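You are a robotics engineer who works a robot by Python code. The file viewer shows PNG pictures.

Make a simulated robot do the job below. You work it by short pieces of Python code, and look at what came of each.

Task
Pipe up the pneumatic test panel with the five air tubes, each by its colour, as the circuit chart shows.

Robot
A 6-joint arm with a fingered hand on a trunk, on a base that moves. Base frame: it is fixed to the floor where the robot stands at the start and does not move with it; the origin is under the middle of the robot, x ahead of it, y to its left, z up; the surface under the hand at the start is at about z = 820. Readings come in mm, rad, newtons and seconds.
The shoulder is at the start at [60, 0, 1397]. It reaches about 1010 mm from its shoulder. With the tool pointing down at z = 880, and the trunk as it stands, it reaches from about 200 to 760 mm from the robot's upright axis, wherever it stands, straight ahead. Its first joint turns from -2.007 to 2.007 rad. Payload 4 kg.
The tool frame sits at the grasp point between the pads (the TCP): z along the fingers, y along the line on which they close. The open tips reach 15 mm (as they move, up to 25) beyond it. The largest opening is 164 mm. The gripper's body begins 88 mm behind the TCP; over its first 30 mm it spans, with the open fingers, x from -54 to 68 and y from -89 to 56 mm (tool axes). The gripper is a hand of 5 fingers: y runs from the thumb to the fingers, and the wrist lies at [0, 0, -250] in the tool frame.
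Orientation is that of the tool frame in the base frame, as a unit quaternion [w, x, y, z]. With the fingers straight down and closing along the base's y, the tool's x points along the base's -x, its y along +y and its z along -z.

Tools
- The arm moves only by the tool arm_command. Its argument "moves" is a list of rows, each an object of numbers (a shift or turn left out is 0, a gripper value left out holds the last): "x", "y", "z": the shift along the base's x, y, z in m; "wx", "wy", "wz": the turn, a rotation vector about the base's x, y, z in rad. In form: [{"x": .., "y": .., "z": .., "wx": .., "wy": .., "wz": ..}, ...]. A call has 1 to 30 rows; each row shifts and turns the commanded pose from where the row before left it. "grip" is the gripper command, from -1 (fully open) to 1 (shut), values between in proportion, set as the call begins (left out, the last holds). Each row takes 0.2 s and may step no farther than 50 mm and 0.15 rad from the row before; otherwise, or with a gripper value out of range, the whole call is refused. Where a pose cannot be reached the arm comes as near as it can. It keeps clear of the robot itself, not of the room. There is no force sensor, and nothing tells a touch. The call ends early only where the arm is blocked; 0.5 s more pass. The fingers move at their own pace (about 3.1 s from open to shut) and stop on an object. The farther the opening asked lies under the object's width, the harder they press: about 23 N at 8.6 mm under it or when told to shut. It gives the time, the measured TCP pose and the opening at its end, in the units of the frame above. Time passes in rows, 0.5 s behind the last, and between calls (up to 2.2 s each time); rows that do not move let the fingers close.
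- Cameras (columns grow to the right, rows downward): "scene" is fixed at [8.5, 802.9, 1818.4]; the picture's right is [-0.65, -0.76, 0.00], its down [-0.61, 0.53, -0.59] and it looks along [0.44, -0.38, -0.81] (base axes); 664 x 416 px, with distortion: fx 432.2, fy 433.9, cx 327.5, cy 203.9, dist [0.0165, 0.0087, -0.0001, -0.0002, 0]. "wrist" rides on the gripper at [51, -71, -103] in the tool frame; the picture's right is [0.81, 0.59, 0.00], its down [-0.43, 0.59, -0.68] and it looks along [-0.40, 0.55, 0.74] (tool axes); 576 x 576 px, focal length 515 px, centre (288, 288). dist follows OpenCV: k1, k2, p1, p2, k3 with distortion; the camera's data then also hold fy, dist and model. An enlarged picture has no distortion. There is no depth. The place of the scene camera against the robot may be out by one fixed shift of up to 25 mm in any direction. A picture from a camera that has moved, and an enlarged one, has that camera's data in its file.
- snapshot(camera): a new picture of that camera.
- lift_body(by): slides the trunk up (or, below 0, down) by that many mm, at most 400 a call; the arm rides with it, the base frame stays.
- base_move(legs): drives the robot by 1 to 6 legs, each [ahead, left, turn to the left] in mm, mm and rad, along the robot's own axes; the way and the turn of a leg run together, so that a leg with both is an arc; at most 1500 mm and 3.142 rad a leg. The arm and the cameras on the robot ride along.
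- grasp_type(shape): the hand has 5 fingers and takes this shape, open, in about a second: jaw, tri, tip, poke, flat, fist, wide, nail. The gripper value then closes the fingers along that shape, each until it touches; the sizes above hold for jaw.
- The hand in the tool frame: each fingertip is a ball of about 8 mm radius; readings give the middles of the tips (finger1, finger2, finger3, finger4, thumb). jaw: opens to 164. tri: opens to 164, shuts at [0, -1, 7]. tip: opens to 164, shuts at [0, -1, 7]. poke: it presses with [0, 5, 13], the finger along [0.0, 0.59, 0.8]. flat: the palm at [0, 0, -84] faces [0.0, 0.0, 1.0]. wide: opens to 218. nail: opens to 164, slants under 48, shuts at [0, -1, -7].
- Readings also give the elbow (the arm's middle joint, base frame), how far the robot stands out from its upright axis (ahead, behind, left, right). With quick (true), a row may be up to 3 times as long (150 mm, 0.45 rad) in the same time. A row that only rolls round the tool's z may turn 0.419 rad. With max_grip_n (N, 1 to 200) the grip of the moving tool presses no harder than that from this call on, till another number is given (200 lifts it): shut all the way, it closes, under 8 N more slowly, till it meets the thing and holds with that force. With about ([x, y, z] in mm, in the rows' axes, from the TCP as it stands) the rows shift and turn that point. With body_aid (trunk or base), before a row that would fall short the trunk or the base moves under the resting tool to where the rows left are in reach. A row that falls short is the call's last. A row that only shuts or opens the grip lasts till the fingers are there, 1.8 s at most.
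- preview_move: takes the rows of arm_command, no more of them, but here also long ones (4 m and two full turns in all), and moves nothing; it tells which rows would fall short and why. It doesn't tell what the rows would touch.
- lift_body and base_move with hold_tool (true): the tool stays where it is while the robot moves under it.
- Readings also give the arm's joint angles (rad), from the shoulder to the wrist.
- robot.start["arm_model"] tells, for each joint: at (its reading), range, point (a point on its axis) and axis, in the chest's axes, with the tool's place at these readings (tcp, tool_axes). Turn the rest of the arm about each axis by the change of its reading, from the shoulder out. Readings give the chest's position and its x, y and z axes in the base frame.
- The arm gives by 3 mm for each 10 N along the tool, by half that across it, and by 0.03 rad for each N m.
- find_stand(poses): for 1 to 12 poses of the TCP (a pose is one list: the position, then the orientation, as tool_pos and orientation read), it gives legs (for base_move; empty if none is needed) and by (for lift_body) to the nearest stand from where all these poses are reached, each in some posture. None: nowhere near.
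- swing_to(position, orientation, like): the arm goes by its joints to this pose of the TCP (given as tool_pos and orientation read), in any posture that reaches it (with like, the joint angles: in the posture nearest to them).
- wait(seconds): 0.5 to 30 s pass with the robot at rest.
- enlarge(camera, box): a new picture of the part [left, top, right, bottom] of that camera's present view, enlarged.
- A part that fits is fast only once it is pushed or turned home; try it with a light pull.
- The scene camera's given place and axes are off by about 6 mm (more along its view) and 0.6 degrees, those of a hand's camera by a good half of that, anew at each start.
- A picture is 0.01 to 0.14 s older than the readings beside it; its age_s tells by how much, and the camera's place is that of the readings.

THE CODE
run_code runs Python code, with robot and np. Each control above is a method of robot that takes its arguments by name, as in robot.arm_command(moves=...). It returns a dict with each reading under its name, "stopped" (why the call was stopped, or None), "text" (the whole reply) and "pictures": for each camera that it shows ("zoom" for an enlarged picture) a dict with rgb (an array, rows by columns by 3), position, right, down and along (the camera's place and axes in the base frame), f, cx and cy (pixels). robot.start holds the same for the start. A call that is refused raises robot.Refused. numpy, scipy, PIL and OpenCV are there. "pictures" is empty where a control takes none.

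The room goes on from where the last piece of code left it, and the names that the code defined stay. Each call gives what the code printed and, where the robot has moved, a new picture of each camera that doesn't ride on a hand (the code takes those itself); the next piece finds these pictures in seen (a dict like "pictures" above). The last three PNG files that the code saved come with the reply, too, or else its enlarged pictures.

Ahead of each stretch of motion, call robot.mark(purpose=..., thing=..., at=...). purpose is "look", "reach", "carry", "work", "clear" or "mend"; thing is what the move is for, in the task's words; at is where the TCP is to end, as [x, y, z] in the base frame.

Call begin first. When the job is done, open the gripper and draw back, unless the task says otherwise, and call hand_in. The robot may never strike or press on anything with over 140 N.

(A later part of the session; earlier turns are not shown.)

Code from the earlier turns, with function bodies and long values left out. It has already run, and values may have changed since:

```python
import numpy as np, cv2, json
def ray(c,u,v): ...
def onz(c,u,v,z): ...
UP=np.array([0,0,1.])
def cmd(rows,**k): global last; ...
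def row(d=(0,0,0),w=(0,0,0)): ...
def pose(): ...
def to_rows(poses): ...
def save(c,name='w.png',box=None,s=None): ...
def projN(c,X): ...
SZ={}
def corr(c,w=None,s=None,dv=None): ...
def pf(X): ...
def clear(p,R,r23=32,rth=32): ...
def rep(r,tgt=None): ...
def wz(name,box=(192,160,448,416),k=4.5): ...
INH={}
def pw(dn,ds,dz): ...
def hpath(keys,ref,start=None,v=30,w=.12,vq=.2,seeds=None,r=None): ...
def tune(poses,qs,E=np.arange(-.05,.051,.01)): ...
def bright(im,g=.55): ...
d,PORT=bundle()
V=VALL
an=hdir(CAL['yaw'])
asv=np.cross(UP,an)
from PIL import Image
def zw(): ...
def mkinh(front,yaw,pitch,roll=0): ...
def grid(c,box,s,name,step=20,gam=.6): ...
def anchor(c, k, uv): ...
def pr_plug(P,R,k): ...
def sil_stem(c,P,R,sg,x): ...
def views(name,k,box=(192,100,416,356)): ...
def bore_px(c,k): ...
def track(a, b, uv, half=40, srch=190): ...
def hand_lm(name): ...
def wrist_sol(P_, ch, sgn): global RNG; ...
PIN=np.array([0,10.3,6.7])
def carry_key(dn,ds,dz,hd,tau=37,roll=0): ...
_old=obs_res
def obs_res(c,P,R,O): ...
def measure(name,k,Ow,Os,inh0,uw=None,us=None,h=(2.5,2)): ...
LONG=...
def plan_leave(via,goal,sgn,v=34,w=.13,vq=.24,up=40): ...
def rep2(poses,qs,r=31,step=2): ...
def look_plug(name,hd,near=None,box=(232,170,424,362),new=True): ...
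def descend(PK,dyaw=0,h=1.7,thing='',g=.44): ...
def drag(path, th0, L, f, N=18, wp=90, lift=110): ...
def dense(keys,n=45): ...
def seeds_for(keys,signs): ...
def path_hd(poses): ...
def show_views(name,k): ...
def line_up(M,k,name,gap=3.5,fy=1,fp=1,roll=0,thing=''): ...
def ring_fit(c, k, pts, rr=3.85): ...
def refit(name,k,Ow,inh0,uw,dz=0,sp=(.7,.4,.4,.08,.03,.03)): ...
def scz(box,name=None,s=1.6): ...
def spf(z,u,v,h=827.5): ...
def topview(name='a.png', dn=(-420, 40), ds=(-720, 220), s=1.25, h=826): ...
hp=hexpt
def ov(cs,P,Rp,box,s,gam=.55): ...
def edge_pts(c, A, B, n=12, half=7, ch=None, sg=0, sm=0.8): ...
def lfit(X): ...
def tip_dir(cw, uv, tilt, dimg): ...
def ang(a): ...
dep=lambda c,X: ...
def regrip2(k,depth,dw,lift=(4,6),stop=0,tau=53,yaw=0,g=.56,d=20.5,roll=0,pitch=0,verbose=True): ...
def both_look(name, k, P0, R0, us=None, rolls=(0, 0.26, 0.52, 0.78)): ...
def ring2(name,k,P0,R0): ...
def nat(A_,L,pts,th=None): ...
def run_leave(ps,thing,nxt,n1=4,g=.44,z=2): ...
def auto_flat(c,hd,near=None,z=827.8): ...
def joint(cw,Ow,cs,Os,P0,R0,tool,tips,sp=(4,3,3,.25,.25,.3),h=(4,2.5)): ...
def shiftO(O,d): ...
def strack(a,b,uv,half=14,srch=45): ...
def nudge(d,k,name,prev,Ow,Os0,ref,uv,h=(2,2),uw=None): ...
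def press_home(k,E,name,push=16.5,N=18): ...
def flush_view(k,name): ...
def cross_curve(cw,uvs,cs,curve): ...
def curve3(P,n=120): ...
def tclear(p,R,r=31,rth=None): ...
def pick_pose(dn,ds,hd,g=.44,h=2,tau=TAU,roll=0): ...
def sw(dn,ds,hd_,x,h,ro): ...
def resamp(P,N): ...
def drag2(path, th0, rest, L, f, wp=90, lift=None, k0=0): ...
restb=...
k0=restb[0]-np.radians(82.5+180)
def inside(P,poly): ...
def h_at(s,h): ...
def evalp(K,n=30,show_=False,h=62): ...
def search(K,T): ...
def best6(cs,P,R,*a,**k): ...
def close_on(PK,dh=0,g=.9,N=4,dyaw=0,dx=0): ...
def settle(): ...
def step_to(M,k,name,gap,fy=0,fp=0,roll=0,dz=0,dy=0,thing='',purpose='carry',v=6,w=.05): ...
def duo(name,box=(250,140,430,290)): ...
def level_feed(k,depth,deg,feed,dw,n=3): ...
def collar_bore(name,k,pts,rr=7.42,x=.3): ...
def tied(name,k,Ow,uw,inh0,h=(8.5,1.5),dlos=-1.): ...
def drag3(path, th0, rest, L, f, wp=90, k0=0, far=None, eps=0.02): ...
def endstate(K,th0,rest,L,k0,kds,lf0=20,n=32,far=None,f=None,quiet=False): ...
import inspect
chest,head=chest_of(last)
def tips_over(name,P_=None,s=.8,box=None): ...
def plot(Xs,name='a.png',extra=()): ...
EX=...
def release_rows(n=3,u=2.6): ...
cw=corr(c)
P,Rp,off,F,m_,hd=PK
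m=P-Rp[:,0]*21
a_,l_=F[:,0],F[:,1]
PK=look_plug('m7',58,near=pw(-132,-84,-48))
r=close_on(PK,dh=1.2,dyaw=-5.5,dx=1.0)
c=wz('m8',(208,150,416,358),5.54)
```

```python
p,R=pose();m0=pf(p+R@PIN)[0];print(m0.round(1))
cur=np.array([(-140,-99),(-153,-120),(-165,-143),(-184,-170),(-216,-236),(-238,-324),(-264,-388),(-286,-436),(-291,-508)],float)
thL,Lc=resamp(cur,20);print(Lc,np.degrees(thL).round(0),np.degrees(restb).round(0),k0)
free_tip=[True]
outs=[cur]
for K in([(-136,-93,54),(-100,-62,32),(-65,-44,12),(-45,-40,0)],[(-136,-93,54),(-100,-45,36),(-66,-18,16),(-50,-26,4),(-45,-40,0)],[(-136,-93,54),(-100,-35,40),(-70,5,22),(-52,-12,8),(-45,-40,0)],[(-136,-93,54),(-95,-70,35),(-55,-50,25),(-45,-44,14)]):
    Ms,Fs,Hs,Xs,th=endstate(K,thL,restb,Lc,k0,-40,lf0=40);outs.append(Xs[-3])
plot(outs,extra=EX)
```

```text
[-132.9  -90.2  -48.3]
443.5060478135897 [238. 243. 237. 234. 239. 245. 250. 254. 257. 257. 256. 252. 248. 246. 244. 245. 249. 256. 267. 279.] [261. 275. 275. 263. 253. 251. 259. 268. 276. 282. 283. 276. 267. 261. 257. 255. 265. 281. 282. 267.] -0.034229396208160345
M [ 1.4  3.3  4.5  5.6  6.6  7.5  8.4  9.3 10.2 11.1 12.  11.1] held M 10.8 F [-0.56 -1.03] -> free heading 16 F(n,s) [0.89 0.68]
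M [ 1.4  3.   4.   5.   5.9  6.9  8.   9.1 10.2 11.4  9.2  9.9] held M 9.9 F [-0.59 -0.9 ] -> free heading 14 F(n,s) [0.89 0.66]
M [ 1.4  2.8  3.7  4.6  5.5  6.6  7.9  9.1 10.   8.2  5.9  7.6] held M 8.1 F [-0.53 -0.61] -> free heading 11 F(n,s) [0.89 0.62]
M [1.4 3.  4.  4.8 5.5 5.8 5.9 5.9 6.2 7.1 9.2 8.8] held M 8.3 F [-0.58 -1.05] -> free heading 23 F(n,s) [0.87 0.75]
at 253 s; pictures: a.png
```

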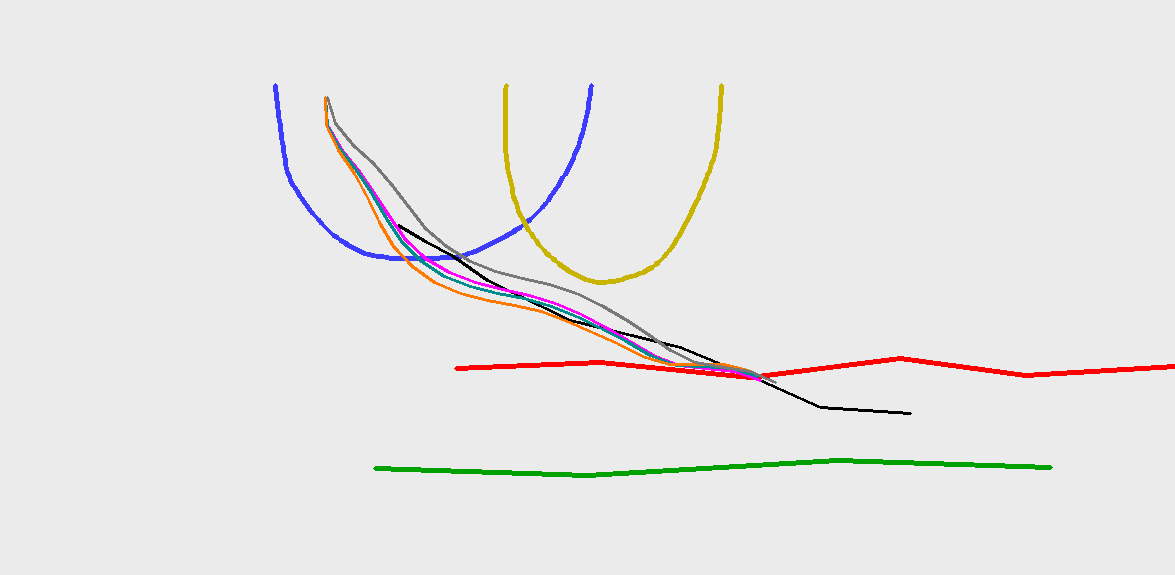

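```python
outs=[cur]
for K in([(-136,-93,54),(-100,-30,48),(-62,25,36),(-52,5,20),(-45,-40,0)],[(-136,-93,54),(-100,-20,52),(-60,55,42),(-52,20,22),(-45,-40,0)],[(-136,-93,54),(-95,-35,46),(-55,10,34),(-48,-8,20),(-45,-40,0)],[(-136,-93,54),(-100,-10,56),(-60,90,48),(-52,35,25),(-45,-40,0)]):
    Ms,Fs,Hs,Xs,th=endstate(K,thL,restb,Lc,k0,-40,lf0=40);outs.append(Xs[-3]);print('   R rear',Xs[-3][-1].round(0),np.degrees(th[-1]).round(0))
plot(outs,extra=EX)
```

```text
M [1.4 2.4 2.8 3.3 3.7 4.3 5.  6.  5.2 5.  4.5 6.5] held M 7.0 F [-0.49 -0.45] -> free heading 9 F(n,s) [0.85 0.59]
   R rear [-252. -378.] 260.0
M [1.4 2.2 2.5 2.6 2.9 3.5 4.3 4.  3.4 3.1 2.4 4.1] held M 4.6 F [-0.36 -0.11] -> free heading 6 F(n,s) [0.71 0.49]
   R rear [-244. -366.] 267.0
M [1.4 2.3 2.8 3.2 3.7 4.1 4.7 5.5 5.6 5.2 5.7 8.3] held M 8.7 F [-0.53 -0.69] -> free heading 12 F(n,s) [0.89 0.65]
   R rear [-256. -385.] 256.0
M [1.4 1.8 1.8 1.8 2.3 3.  3.8 2.5 1.9 1.3 0.5 2.1] held M 2.6 F [-0.27  0.14] -> free heading 3 F(n,s) [0.43 0.4 ]
   R rear [-235. -354.] 274.0
at 253 s; pictures: a.png
```

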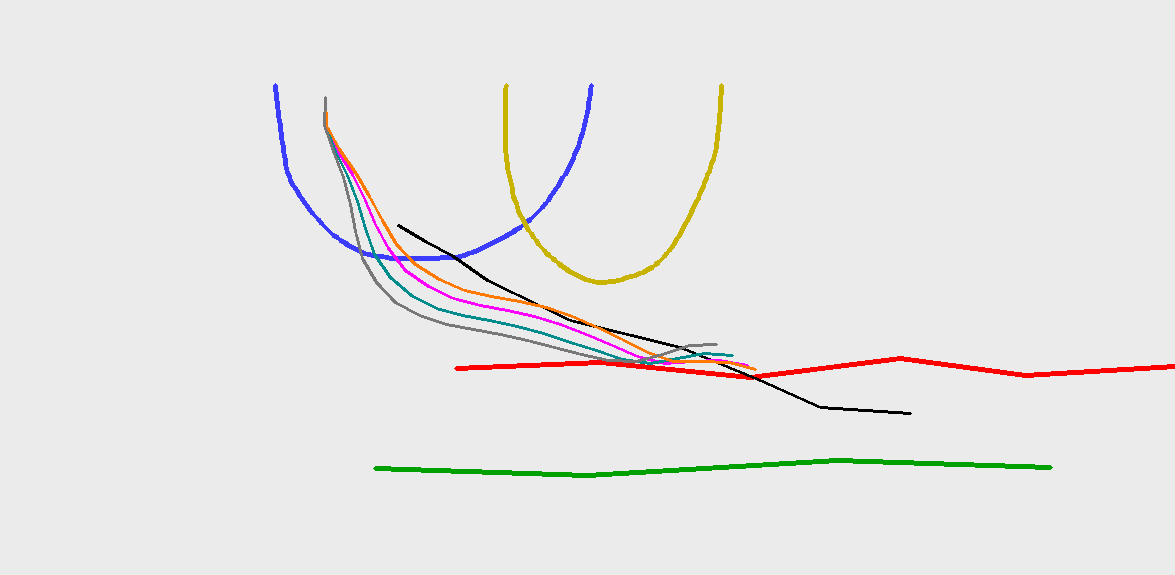

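```python
for K in[(-130,-84,-30,54,40),(-112,-45,5,53,49),(-90,5,18,50,52),(-62,62,18,42,52),(-54,25,17,22,51),(-50,-12,12,8,49),(-45,-40,0,0,46)]:
    g_=carry_key(*K);print(K,[wrist_sol(g_,chest,sg)[4:].round(2).tolist() for sg in(1,-1)],tclear(*g_,16,12)[:2],clear(*g_,16,12))
```

```text
(-130, -84, -30, 54, 40) [[1.26, 0.21, 1.65], [4.4, -0.21, -1.49]] (np.float64(14.3), 'f3') (np.float64(82.8), 'f1', 'VB')
(-112, -45, 5, 53, 49) [[1.9, 0.21, 1.06], [-1.24, -0.21, 4.2]] (np.float64(28.0), 'f3') (np.float64(73.3), 'f1', 'S1')
(-90, 5, 18, 50, 52) [[2.02, 0.14, 1.01], [-1.12, -0.14, 4.16]] (np.float64(19.4), 'f2') (np.float64(45.5), 'f1', 'S1')
(-62, 62, 18, 42, 52) [[-0.72, 0.07, 3.9], [2.42, -0.07, 0.76]] (np.float64(22.7), 'f2') (np.float64(39.1), 'f2', 'S1')
(-54, 25, 17, 22, 51) [[-1.24, 0.37, 4.66], [1.9, -0.37, 1.52]] (np.float64(13.2), 'f2') (np.float64(21.2), 'f2', 'S1')
(-50, -12, 12, 8, 49) [[-1.14, 0.58, 4.73], [2.0, -0.58, 1.59]] (np.float64(6.3), 'f3') (np.float64(15.1), 'f4', 'S1')
(-45, -40, 0, 0, 46) [[-1.04, 0.67, 4.72], [2.11, -0.67, 1.58]] (np.float64(7.1), 'f3') (np.float64(15.2), 'f4', 'S1')
at 253 s; pictures: none, as the robot has not moved
```

```python
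inh=mkinh((19,.5,-9),0,-10)
keys=[carry_key(-130,-84,-28,54,40),carry_key(-112,-45,5,53,48),carry_key(-90,5,17,50,51),pw(-62,64,18),carry_key(-54,25,18,23,51),carry_key(-51,-12,13,9,49),carry_key(-46,-40,-3,0,45)]
sd=seeds_for(keys,[1,1,1,0,-1,-1,-1])
poses,qs=hpath(keys,PIN,seeds=sd,v=26,w=.11,vq=.22)
for i,(P_,q) in enumerate(zip(poses,qs)):
    a=P_[1]@np.array([0,-np.cos(np.radians(37)),np.sin(np.radians(37))]);lft=P_[1]@[-1,0,0]
    print(i,pf(P_[0]+P_[1]@PIN)[0].round(0),'hd %.0f pitch %.0f roll %.0f'%(np.degrees(np.arctan2(a@asv,a@an)),np.degrees(np.arcsin(a[2])),np.degrees(np.arcsin(lft[2]))),q[4:].round(2),tclear(*P_,16,12)[:2],clear(*P_,16,12)[0])
ps=tune(poses,qs,np.arange(-.02,.021,.004))
```

```text
[[1.24, 0.21, 1.66], [1.78, 0.2, 1.18], [1.84, 0.13, 1.2], None, [1.9, -0.36, 1.51], [1.99, -0.56, 1.59], [2.14, -0.67, 1.55]]
0 [-133.  -90.  -48.] hd 55 pitch -6 roll 0 [0.53 0.32 2.37] (np.float64(0.5), 'f3') 79.2
1 [-133.  -90.  -47.] hd 55 pitch -5 roll 0 [0.6  0.3  2.29] (np.float64(1.1), 'f3') 79.0
2 [-133.  -89.  -44.] hd 55 pitch -3 roll 0 [0.75 0.27 2.14] (np.float64(3.1), 'f3') 79.2
3 [-132.  -88.  -38.] hd 55 pitch -0 roll 0 [0.97 0.23 1.93] (np.float64(8.0), 'f3') 80.5
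4 [-130.  -85.  -30.] hd 54 pitch 2 roll -0 [1.18 0.21 1.72] (np.float64(14.5), 'f3') 82.7
5 [-127.  -78.  -20.] hd 54 pitch 5 roll 0 [1.39 0.21 1.52] (np.float64(22.4), 'f3') 86.8
6 [-121.  -65.   -7.] hd 54 pitch 8 roll -0 [1.61 0.2  1.31] (np.float64(28.2), 'f3') 88.2
7 [-112.  -44.    5.] hd 53 pitch 11 roll 0 [1.77 0.2  1.19] (np.float64(28.0), 'f3') 72.6
8 [-102.  -22.   13.] hd 52 pitch 13 roll 0 [1.8  0.17 1.2 ] (np.float64(24.4), 'f3') 57.6
9 [-92.   1.  17.] hd 50 pitch 14 roll 0 [1.82 0.13 1.21] (np.float64(18.8), 'f2') 46.2
10 [-81.  24.  17.] hd 48 pitch 15 roll -0 [1.84 0.07 1.24] (np.float64(17.1), 'f2') 40.1
11 [-65.  60.  18.] hd 40 pitch 16 roll 0 [ 1.86 -0.09  1.34] (np.float64(23.0), 'f2') 41.6
12 [-61.  62.  18.] hd 34 pitch 16 roll 0 [ 1.88 -0.19  1.41] (np.float64(25.1), 'f2') 42.0
13 [-57.  44.  18.] hd 28 pitch 15 roll 0 [ 1.89 -0.28  1.46] (np.float64(19.9), 'f2') 32.0
14 [-54.  23.  18.] hd 22 pitch 14 roll -0 [ 1.91 -0.37  1.51] (np.float64(13.8), 'f2') 20.8
15 [-53.   8.  17.] hd 17 pitch 13 roll 0 [ 1.94 -0.45  1.55] (np.float64(10.5), 'f2') 17.8
16 [-52.  -7.  14.] hd 11 pitch 12 roll 0 [ 1.98 -0.54  1.58] (np.float64(9.3), 'f3') 18.7
17 [-49. -23.   8.] hd 5 pitch 11 roll -0 [ 2.04 -0.61  1.58] (np.float64(6.0), 'f3') 13.3
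18 [-47. -34.   1.] hd 2 pitch 9 roll -0 [ 2.11 -0.66  1.56] (np.float64(4.6), 'f3') 13.2
19 [-46. -40.  -3.] hd 0 pitch 8 roll 0 [ 2.14 -0.68  1.55] (np.float64(5.6), 'f3') 14.0
ok eps [0.0, 0.008, 0.012, 0.016, 0.02]
at 253 s; pictures: scene
```

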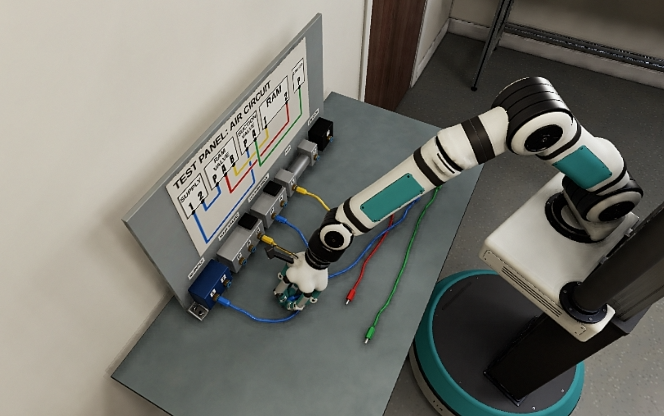

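```python
robot.mark(purpose='carry',thing='second blue tube to '+LONG['S2'],at=ps[-1][0].tolist())
r=cmd(to_rows(ps));rep(r,ps[-1]);settle();show_views('n1','S2')
```

```text
t 257.6 stop None tcp [679.59 447.72 884.3 ] cam-tcp [679.5  446.75 885.52] w 13.9 q [-1.222, 0.906, 0.0, 1.25, 2.114, -0.672, 1.581]
 tips [13.4, 10.4, 6.6] [-13.4, 10.4, 7.5] [-0.4, -11.5, 4.5]
 err [-0.95  0.28  0.09] rot(mrad) [-1.01 -5.34 -0.59]
bores [261.96 173.29] [313.29 198.8 ]
at 258 s; pictures: scene, a.png, b.png
```

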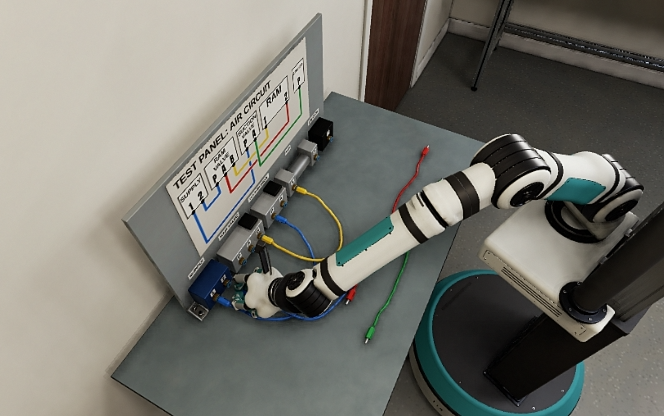

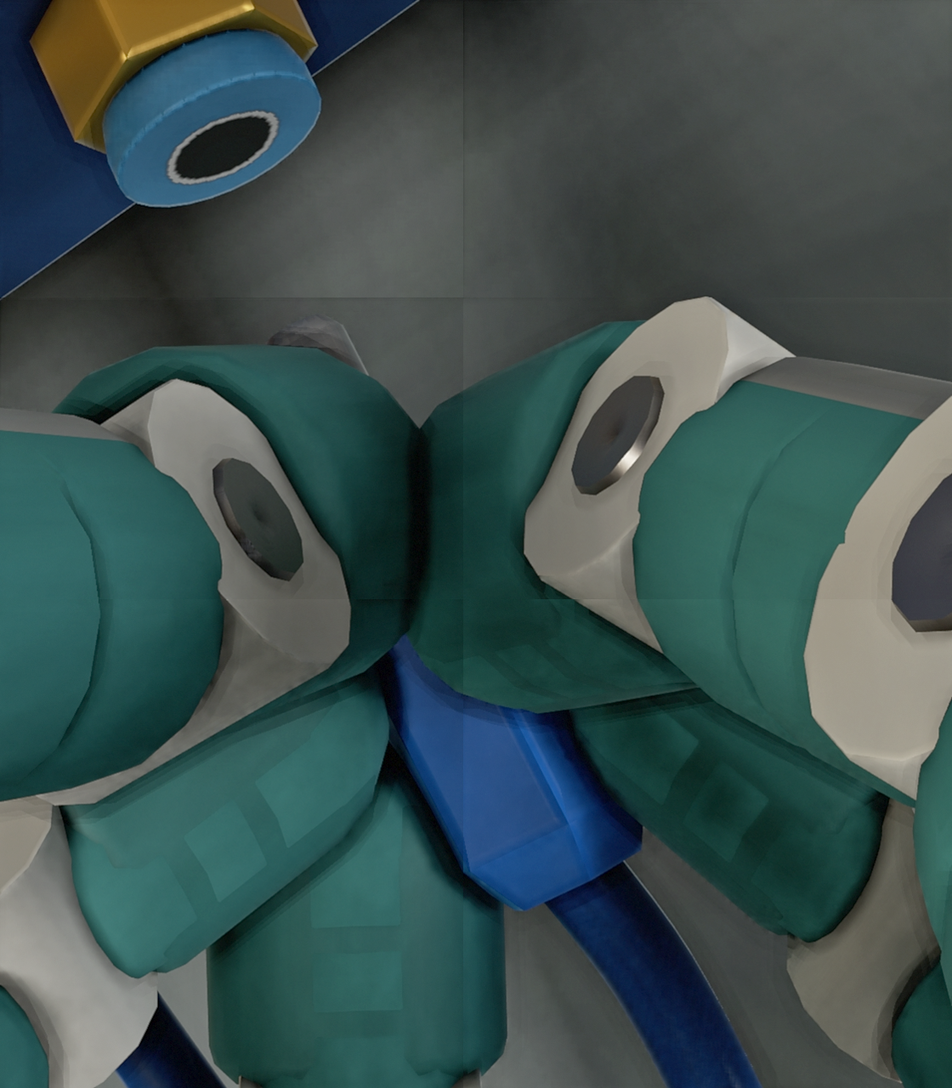

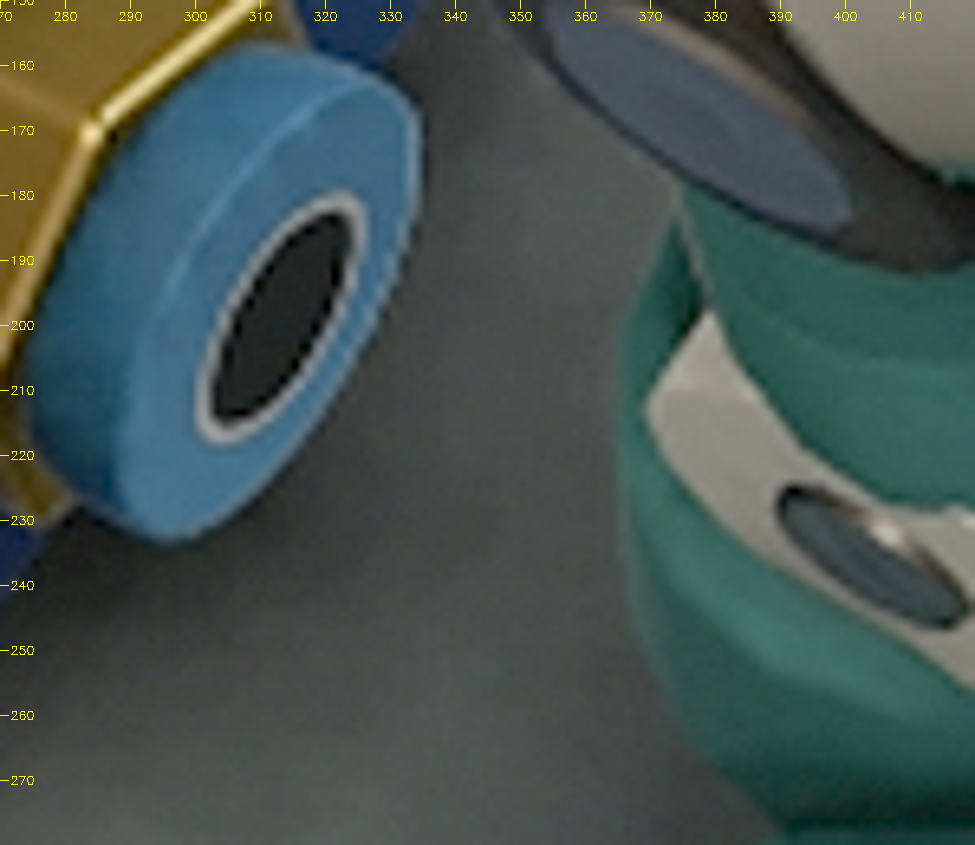

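```python
c=V['n1'];grid(c,(430,720,790,1100),3,'a.png',20,.5);grid(c,(290,340,470,460),6,'b.png',10,.5);save(bright(SZ['n1']['rgb'],.7),'c.png',s=1.5)
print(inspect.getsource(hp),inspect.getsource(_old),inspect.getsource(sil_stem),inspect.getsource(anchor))
```

```text
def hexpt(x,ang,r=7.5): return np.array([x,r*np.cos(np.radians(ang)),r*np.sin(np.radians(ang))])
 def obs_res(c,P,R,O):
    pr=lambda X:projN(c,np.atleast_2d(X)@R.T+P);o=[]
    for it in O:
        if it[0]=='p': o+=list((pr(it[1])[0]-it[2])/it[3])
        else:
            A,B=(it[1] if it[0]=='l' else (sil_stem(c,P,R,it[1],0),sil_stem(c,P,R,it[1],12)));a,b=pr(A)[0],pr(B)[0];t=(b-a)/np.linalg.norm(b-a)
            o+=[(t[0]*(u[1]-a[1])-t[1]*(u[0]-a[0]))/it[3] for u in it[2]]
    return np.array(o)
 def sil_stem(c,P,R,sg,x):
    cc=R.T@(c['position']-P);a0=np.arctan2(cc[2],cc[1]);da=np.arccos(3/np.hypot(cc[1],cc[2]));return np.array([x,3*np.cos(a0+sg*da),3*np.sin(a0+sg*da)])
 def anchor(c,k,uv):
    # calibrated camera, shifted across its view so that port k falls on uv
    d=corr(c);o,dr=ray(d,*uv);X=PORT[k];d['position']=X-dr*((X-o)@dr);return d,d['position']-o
at 258 s; pictures: a.png, b.png, c.png
```

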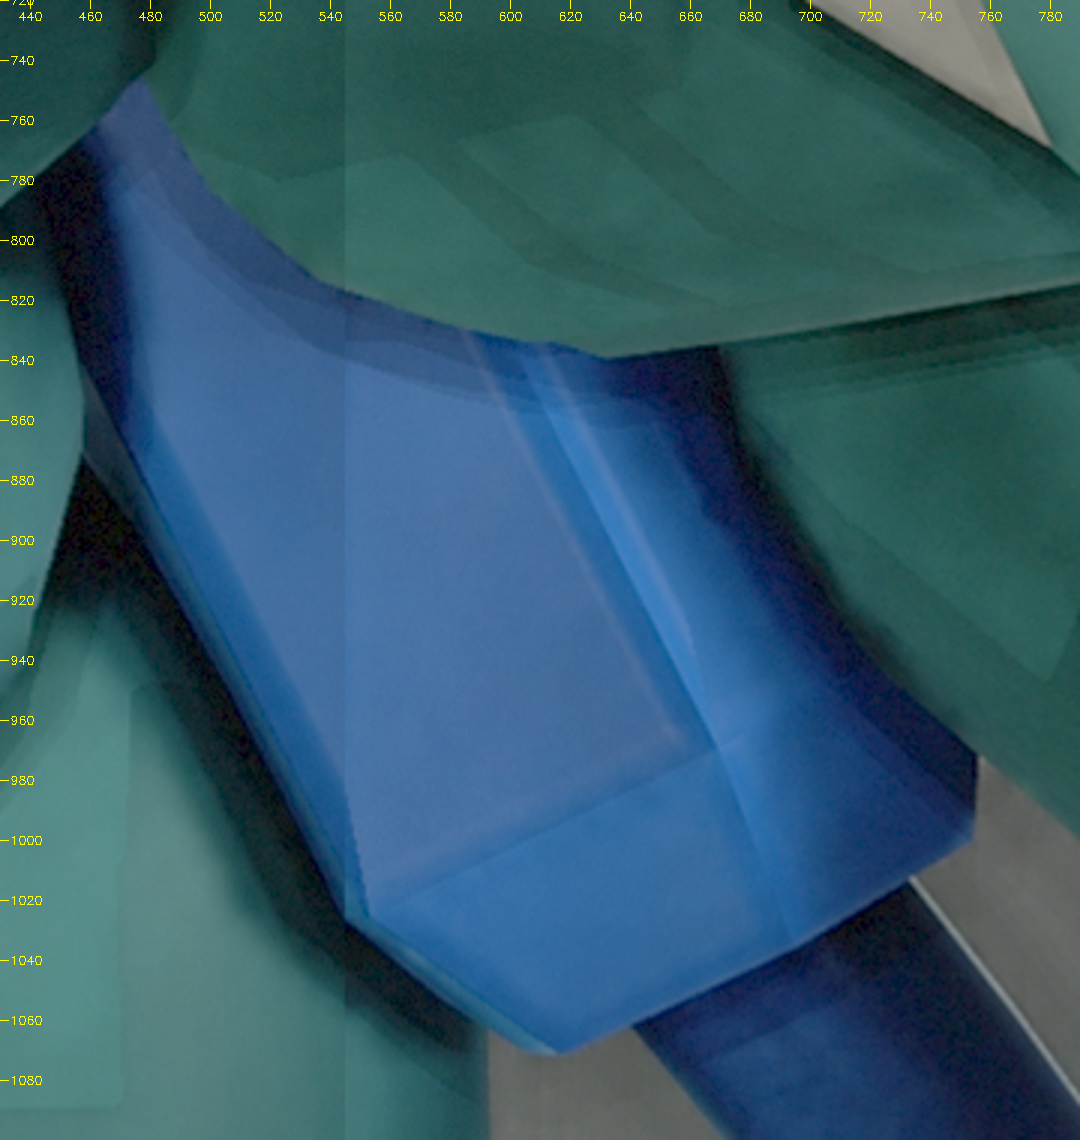

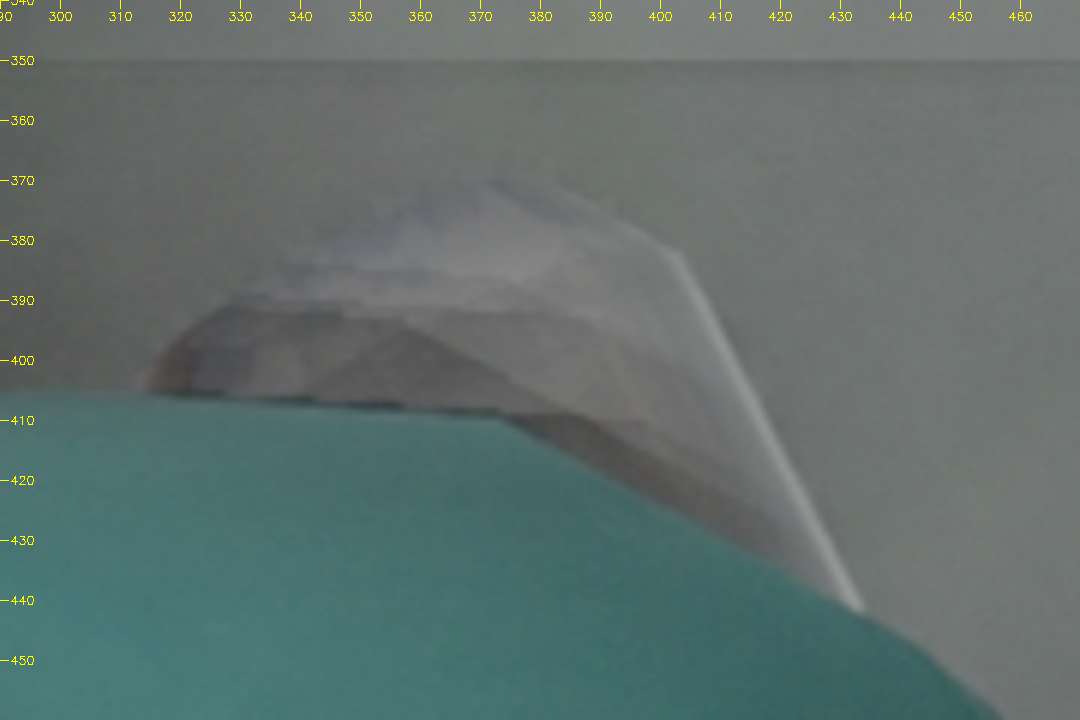

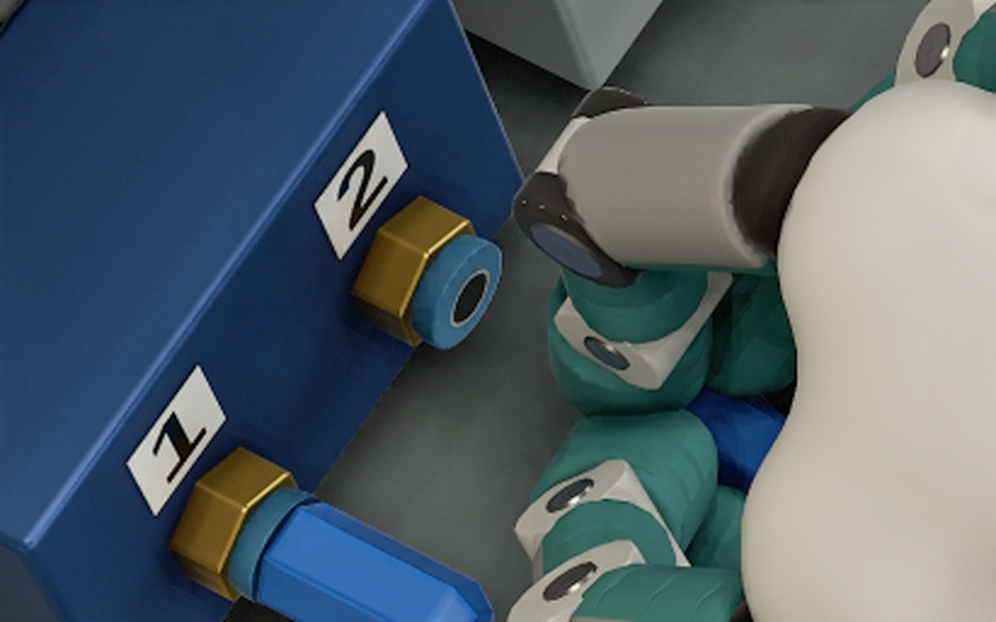

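```python
Ow=[('p',hp(-24,60),(553,1025),2),('p',hp(-24,120),(669,970),2),('p',hp(-28,60,5),(616,1072),2),('p',hp(-28,120,5),(695,1036),2.5),('p',hp(-28,180,5),(754,1000),2),
    ('l',(hp(-24,120),hp(0,120)),[(607,850),(640,915)],1.5),('l',(hp(-24,60),hp(0,60)),[(470,862),(520,960)],2),('s',1,[(411,395),(433,440)],1.2),('e',(352,378),1.5)]
M=measure('n1','S2',Ow,[],mkinh((19,.5,-9),0,-10),h=(0,1))
```

```text
bore px [262.  173.3] offset [-0.3  0.2 -0.1]
res [ 0.   0.2 -0.6 -0.5  0.8  0.1 -0.5  0.   0.1  0.8 -0.1 -0.2  0.1  0.1  0.3 -0.4 -0.4 -0.3  0.  -0.2 -0.   0.  -0.1 -0.  -0.7  1. ]
sd [0.29 0.36 0.97 0.01 0.01 0.01 0.95] dlos -0.05
tip rel port (in,left,up) [-13.8   0.7   0.5] yaw(left+),pitch(down+),roll [-1.  -8.1 -0.6]
front(level frame) [ 17.83   0.34 -10.03] tip [31.13  0.11 -7.72] yaw,pitch(down+),roll [-0.97 -9.81 -0.55]
   finger 1 in plug frame [-19.92 -14.09   1.2 ]
   finger 2 in plug frame [-19.83  12.73   0.81]
   finger 4 in plug frame [-3.98 -0.2  16.28]
at 258 s; pictures: a.png
```

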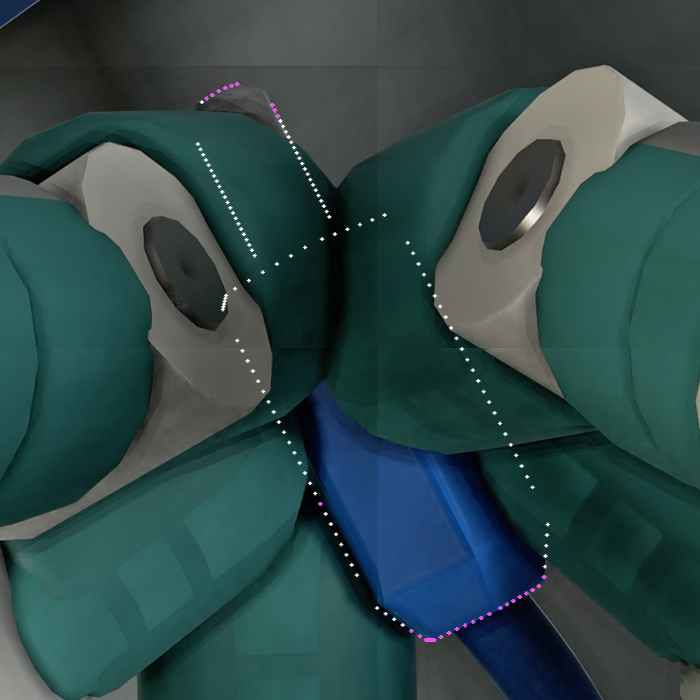

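```python
step_to(M,'S2','n2',3.5,fy=1,fp=.55,thing='second blue tube')
save(bright(V['n2']['rgb'],.7),'a.png',s=.7);grid(SZ['n2'],(280,160,400,270),8,'b.png',10,.6);print(bore_px(V['n2'],'S2'),bore_px(SZ['n2'],'S2'),track('n1','n2',(620,1050),40,30))
```

```text
asked [11.1 -1.2  1.9] [[13.4, 10.4, 6.6], [-13.4, 10.4, 7.5]] 13.9
[341.79 329.36] None (array([ 620, 1050]), 0.97)
at 258 s; pictures: scene, a.png, b.png
```

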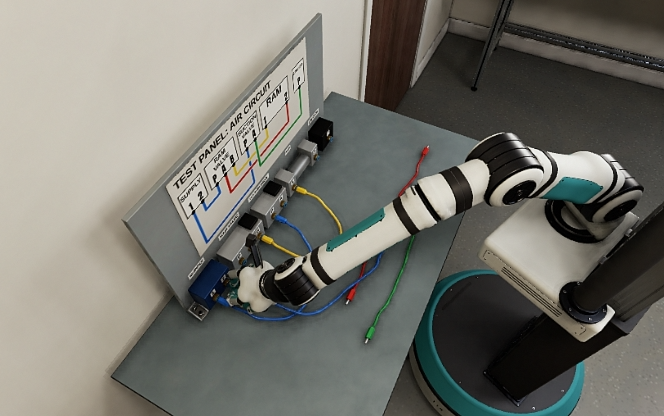

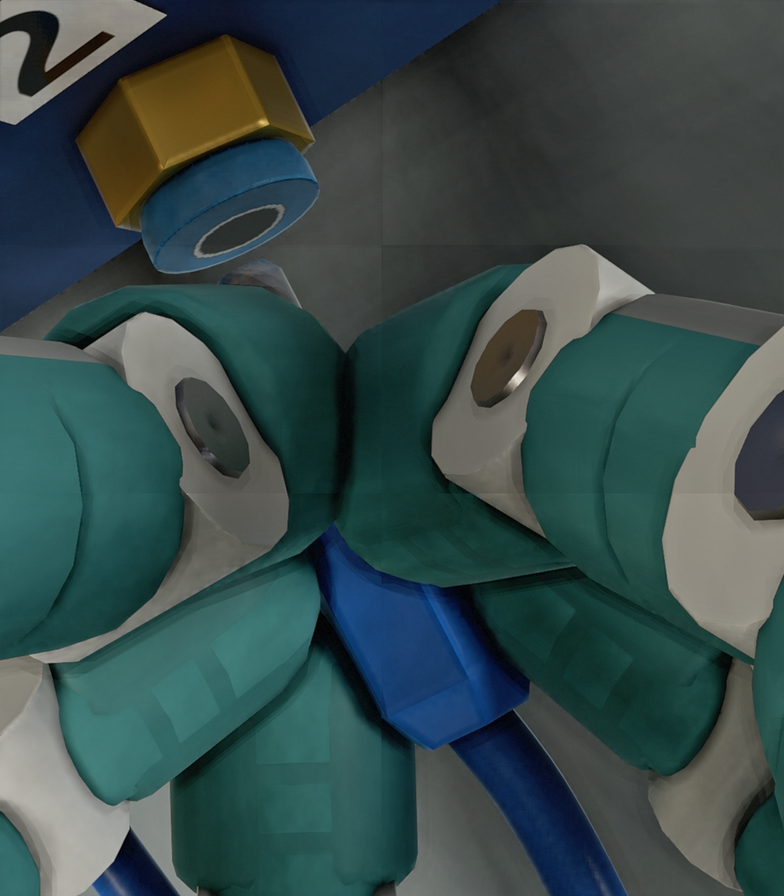

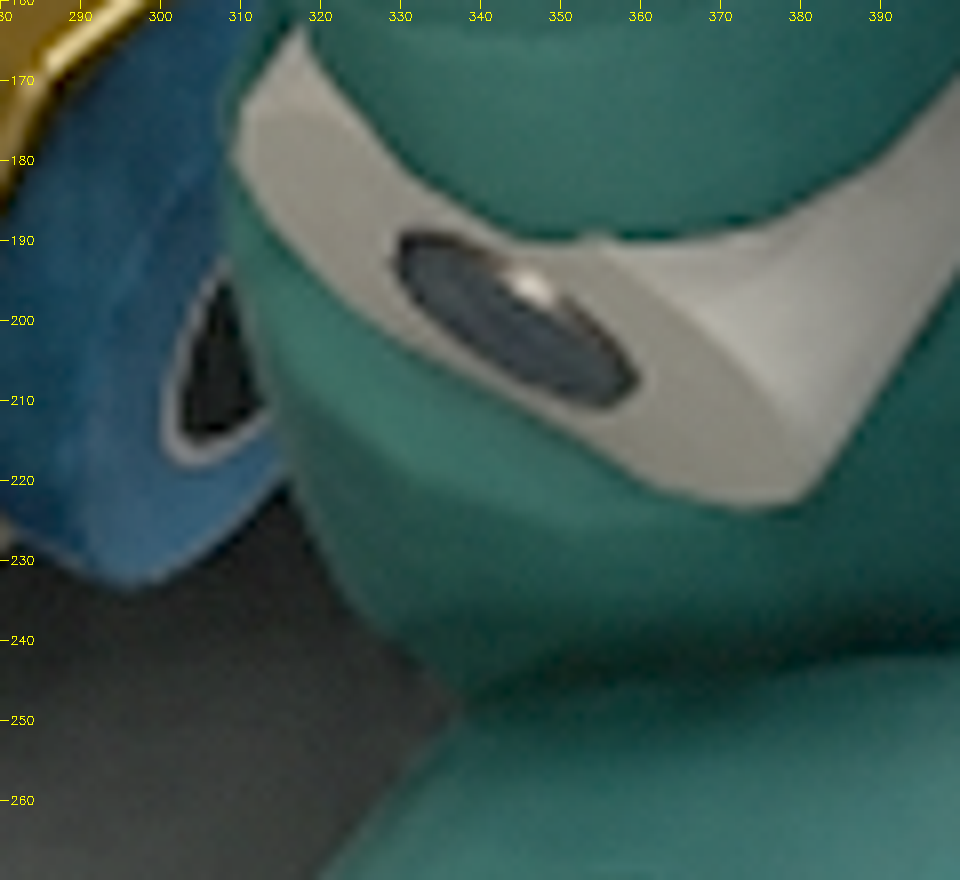

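```python
M=measure('n2','S2',Ow,[],INH['n1'],h=(0,1))
us=bore_px(SZ['n1'],'S2');cs=anchor(SZ['n2'],'S2',us)[0]
box=(380,200,540,340);im=bright(SZ['n2']['rgb'],.5)[box[1]:box[3],box[0]:box[2]];im=cv2.resize(im,None,fx=6,fy=6,interpolation=cv2.INTER_CUBIC)
for an_ in(0,60,120,180):
    for x in np.arange(-24,1,2.):
        u=projN(cs,(M[0]+M[1]@hp(x,an_))[None])[0];cv2.circle(im,(int((u[0]-box[0]+.5)*6),int((u[1]-box[1]+.5)*6)),2,(255,255,0),-1)
Image.fromarray(im).save('b.png');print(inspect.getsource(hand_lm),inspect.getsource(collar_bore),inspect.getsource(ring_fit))
```

```text
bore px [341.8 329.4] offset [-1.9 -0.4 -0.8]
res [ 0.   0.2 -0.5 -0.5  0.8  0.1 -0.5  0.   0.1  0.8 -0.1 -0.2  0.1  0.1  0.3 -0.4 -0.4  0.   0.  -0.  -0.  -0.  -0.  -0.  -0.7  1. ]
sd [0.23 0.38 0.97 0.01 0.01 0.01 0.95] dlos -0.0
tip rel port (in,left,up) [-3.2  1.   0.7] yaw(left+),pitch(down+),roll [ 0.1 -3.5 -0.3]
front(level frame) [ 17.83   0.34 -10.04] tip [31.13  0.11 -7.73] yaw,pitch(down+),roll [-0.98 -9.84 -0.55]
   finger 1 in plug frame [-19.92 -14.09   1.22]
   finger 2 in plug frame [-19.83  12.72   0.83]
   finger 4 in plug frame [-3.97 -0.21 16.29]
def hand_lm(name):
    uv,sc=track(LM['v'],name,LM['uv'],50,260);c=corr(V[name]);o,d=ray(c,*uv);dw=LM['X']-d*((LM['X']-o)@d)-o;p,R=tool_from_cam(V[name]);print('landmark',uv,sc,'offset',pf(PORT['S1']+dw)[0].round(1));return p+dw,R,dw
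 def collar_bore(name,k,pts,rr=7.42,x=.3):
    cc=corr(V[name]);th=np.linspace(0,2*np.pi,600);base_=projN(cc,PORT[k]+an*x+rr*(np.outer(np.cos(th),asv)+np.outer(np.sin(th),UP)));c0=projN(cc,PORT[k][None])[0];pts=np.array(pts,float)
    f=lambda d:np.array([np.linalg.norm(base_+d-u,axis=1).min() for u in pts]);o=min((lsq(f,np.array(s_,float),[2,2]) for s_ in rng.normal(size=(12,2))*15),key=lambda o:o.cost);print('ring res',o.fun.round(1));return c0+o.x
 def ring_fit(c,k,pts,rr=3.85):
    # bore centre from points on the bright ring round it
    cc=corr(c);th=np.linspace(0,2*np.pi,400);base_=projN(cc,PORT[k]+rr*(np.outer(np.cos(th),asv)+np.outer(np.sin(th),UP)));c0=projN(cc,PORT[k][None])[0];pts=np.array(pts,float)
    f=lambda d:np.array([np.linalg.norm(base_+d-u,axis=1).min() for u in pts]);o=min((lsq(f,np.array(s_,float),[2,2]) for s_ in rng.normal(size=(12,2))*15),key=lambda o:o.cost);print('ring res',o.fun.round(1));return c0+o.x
at 258 s; pictures: a.png, b.png
```

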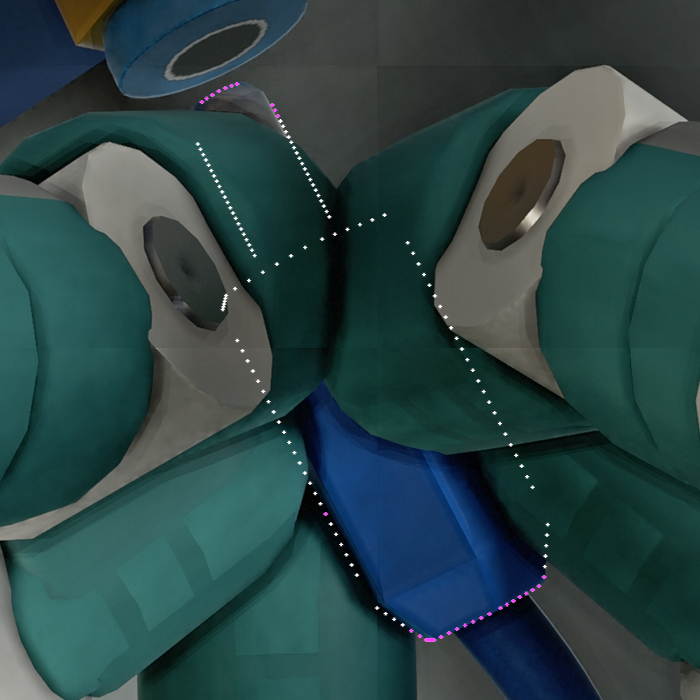

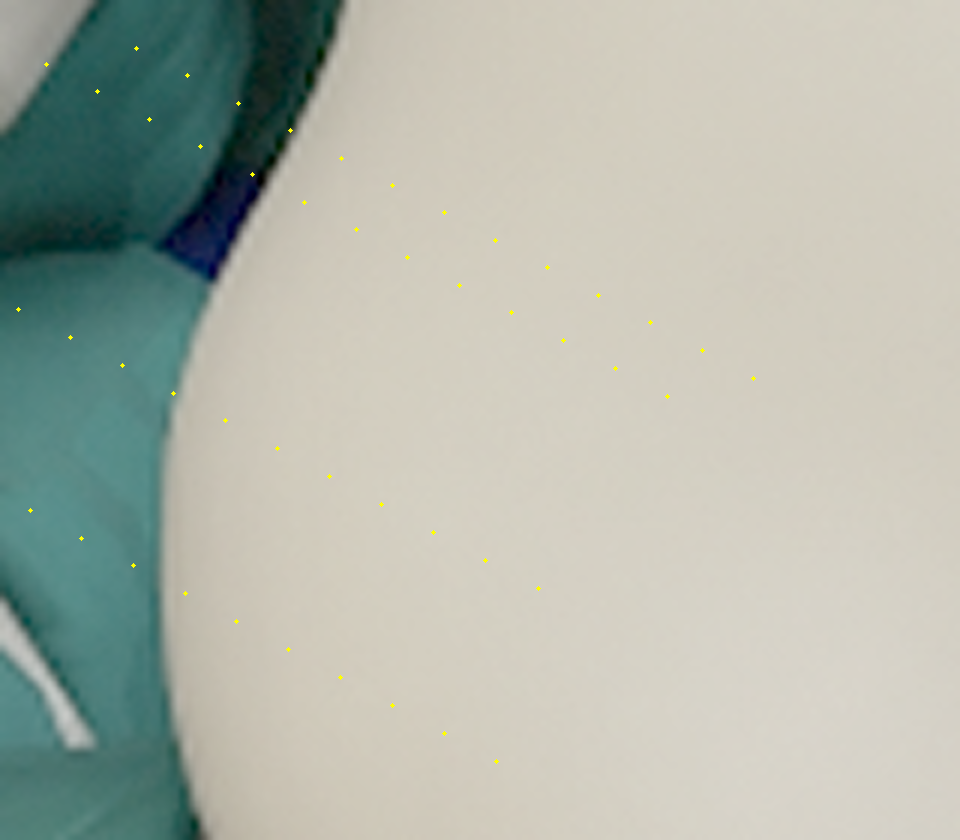

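```python
cf=wz('n2f',(0,0,576,384),3);save(bright(cf['rgb'],.7),'a.png',s=.75)
for k in('S1','S2','VP','VA','VB'): print(k,projN(corr(cf),PORT[k][None])[0].round(1),pf(PORT[k])[0].round(2))
```

```text
S1 [494.2 706.7] [0. 0. 0.]
S2 [796.7 514.3] [ -0.   -40.09   0.  ]
VP [1457.9   93.5] [   0.   -104.99    0.  ]
VA [2029.3 -270.1] [   0.   -144.94    0.  ]
VB [2810.4 -767.1] [  -0.   -184.96    0.  ]
at 258 s; pictures: a.png
```

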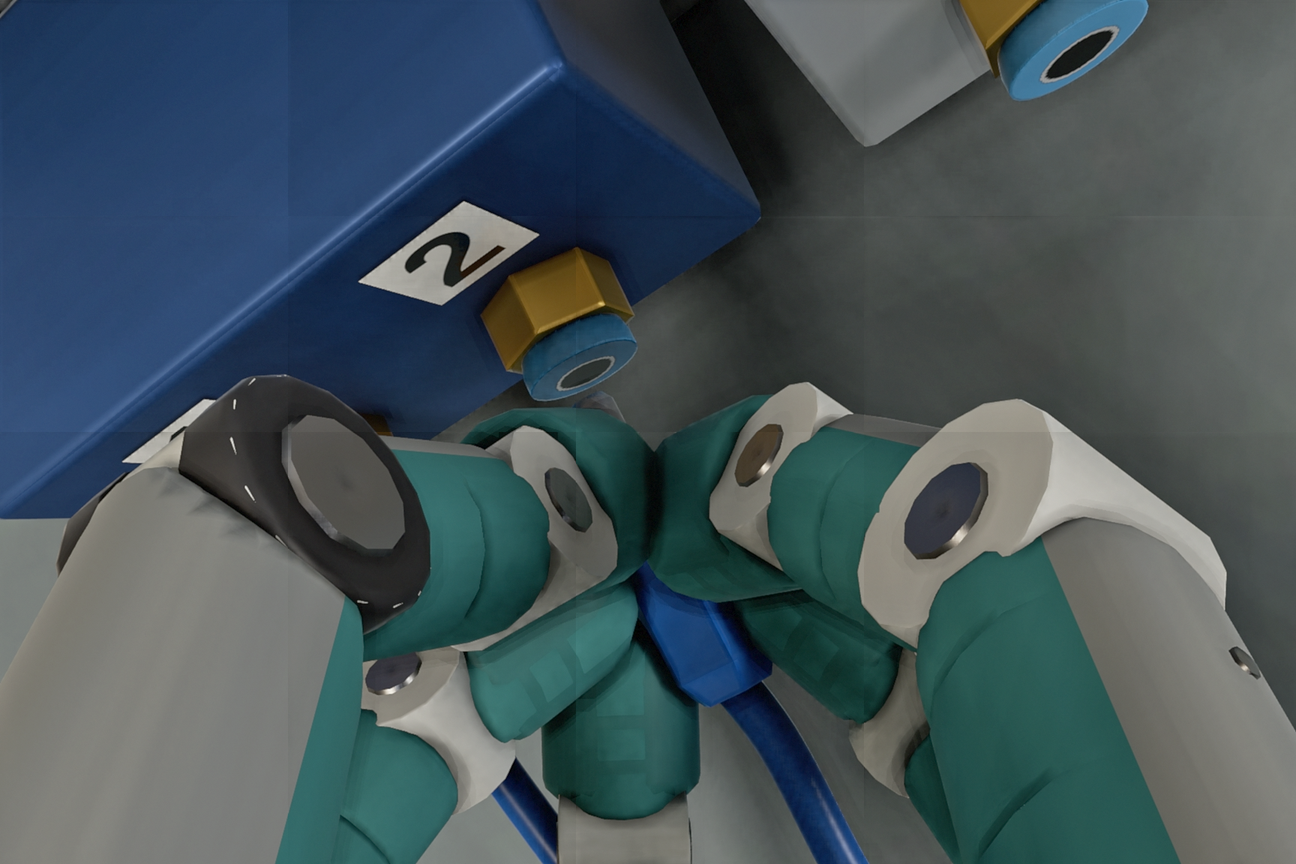

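```python
def two_bore(c,ks,uvs=None):
    cc=corr(c);uv=[bore_px(c,k) if uvs is None or uvs[i] is None else np.array(uvs[i]) for i,k in enumerate(ks)];print([None if u is None else np.round(u,1) for u in uv])
    rs=[(PORT[k],ray(cc,*u)[1]) for k,u in zip(ks,uv)];A=sum(np.eye(3)-np.outer(d,d) for o,d in rs);b=sum((np.eye(3)-np.outer(d,d))@o for o,d in rs);X=np.linalg.solve(A,b);dw=X-cc['position'];los=rs[0][1]
    print('offset',pf(PORT['S1']+dw)[0].round(2),'dlos',(dw@los).round(2),'miss',[np.linalg.norm(np.cross(X-o,d)).round(2) for o,d in rs],'los',pf(PORT['S1']+los)[0].round(2));return dw@los
dl=two_bore(cf,('S2','VP'))
```

```text
[array([781.2, 497.5]), array([1439.4,   72.5])]
offset [-2.06 -0.51 -0.47] dlos -0.35 miss [np.float64(0.01), np.float64(0.01)] los [ 0.29  0.34 -0.89]
at 258 s; pictures: none, as the robot has not moved
```

```python
def meas2(name,k,k2,Ow,prev,h=(.8,1),uw=None):
    cf=wz(name+'f',(0,0,576,384),3)
    dl=two_bore(cf,(k,k2),None if uw is None else [(np.array(uw)+.5)/5*3+np.array([192,100])*3-.5,None])
    M=measure(name,k,Ow,[],INH[prev],h=h,uw=uw);los=PORT[k]-corr(V[name])['position'];los/=np.linalg.norm(los);d=los*dl;M=(M[0]+d,M[1],M[2]+d,M[3],M[4]+d);print('with range:',end=' ');pr_plug(M[0],M[1],k);return M
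robot.mark(purpose='carry',thing='second blue tube to '+LONG['S2'],at=(pose()[0]+an*2).tolist())
d=an*1.6-asv*.9-UP*1.0;r=cmd([row(d*.6),row(d*.4)]);settle();views('n3','S2');print(track('n1','n3',(620,1050),40,30))
M=meas2('n3','S2','VP',Ow,'n2')
```

```text
(array([ 621, 1049]), 0.94)
[None, array([1425.4,  116.3])]
Traceback (most recent call last):
  File "code293", line 7, in <module>
    M=meas2('n3','S2','VP',Ow,'n2')
  File "code293", line 3, in meas2
    dl=two_bore(cf,(k,k2),None if uw is None else [(np.array(uw)+.5)/5*3+np.array([192,100])*3-.5,None])
  File "code292", line 3, in two_bore
    rs=[(PORT[k],ray(cc,*u)[1]) for k,u in zip(ks,uv)];A=sum(np.eye(3)-np.outer(d,d) for o,d in rs);b=sum((np.eye(3)-np.outer(d,d))@o for o,d in rs);X=np.linalg.solve(A,b);dw=X-cc['position'];los=rs[0][1]
                 ~~~^^^^^^^
TypeError: Value after * must be an iterable, not NoneType
at 259 s; pictures: scene, 2018_zoom.png, 2019_zoom.png, 2020_zoom.png
```

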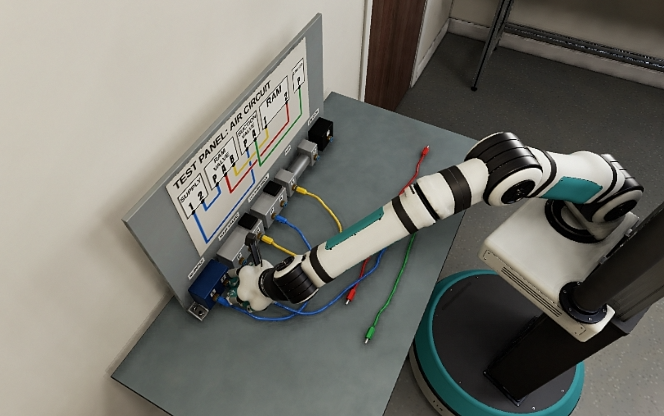

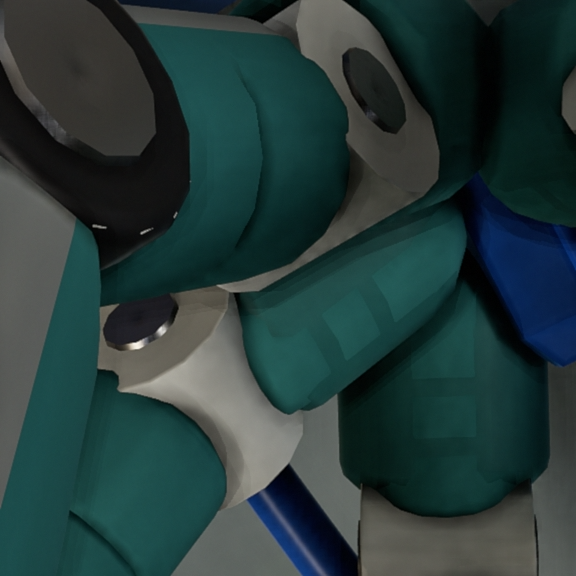

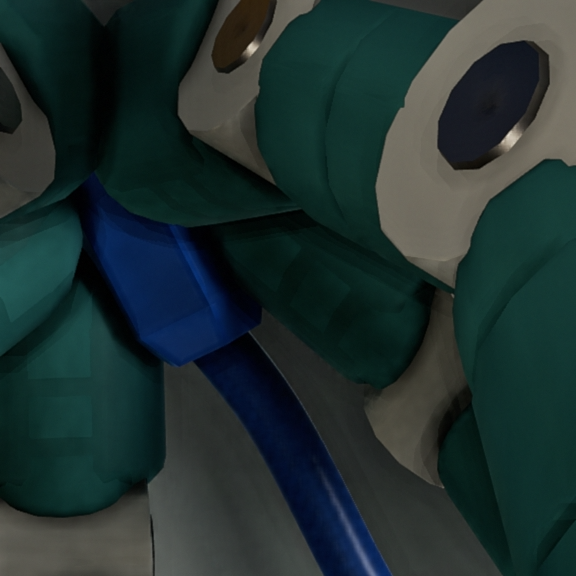

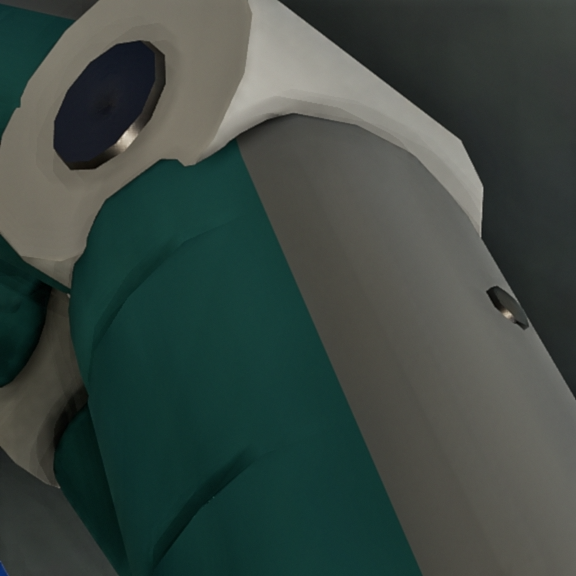

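```python
grid(V['n3'],(180,190,500,470),3.4,'a.png',20,.6)
u0=bore_px(V['n2'],'S2');t_,sc=track('n2','n3',(330,240),60,80);print(u0,t_,sc,u0+t_-np.array([330,240]))
```

```text
[341.79 329.36] [310 303] 0.98 [321.79 392.36]
at 259 s; pictures: a.png
```

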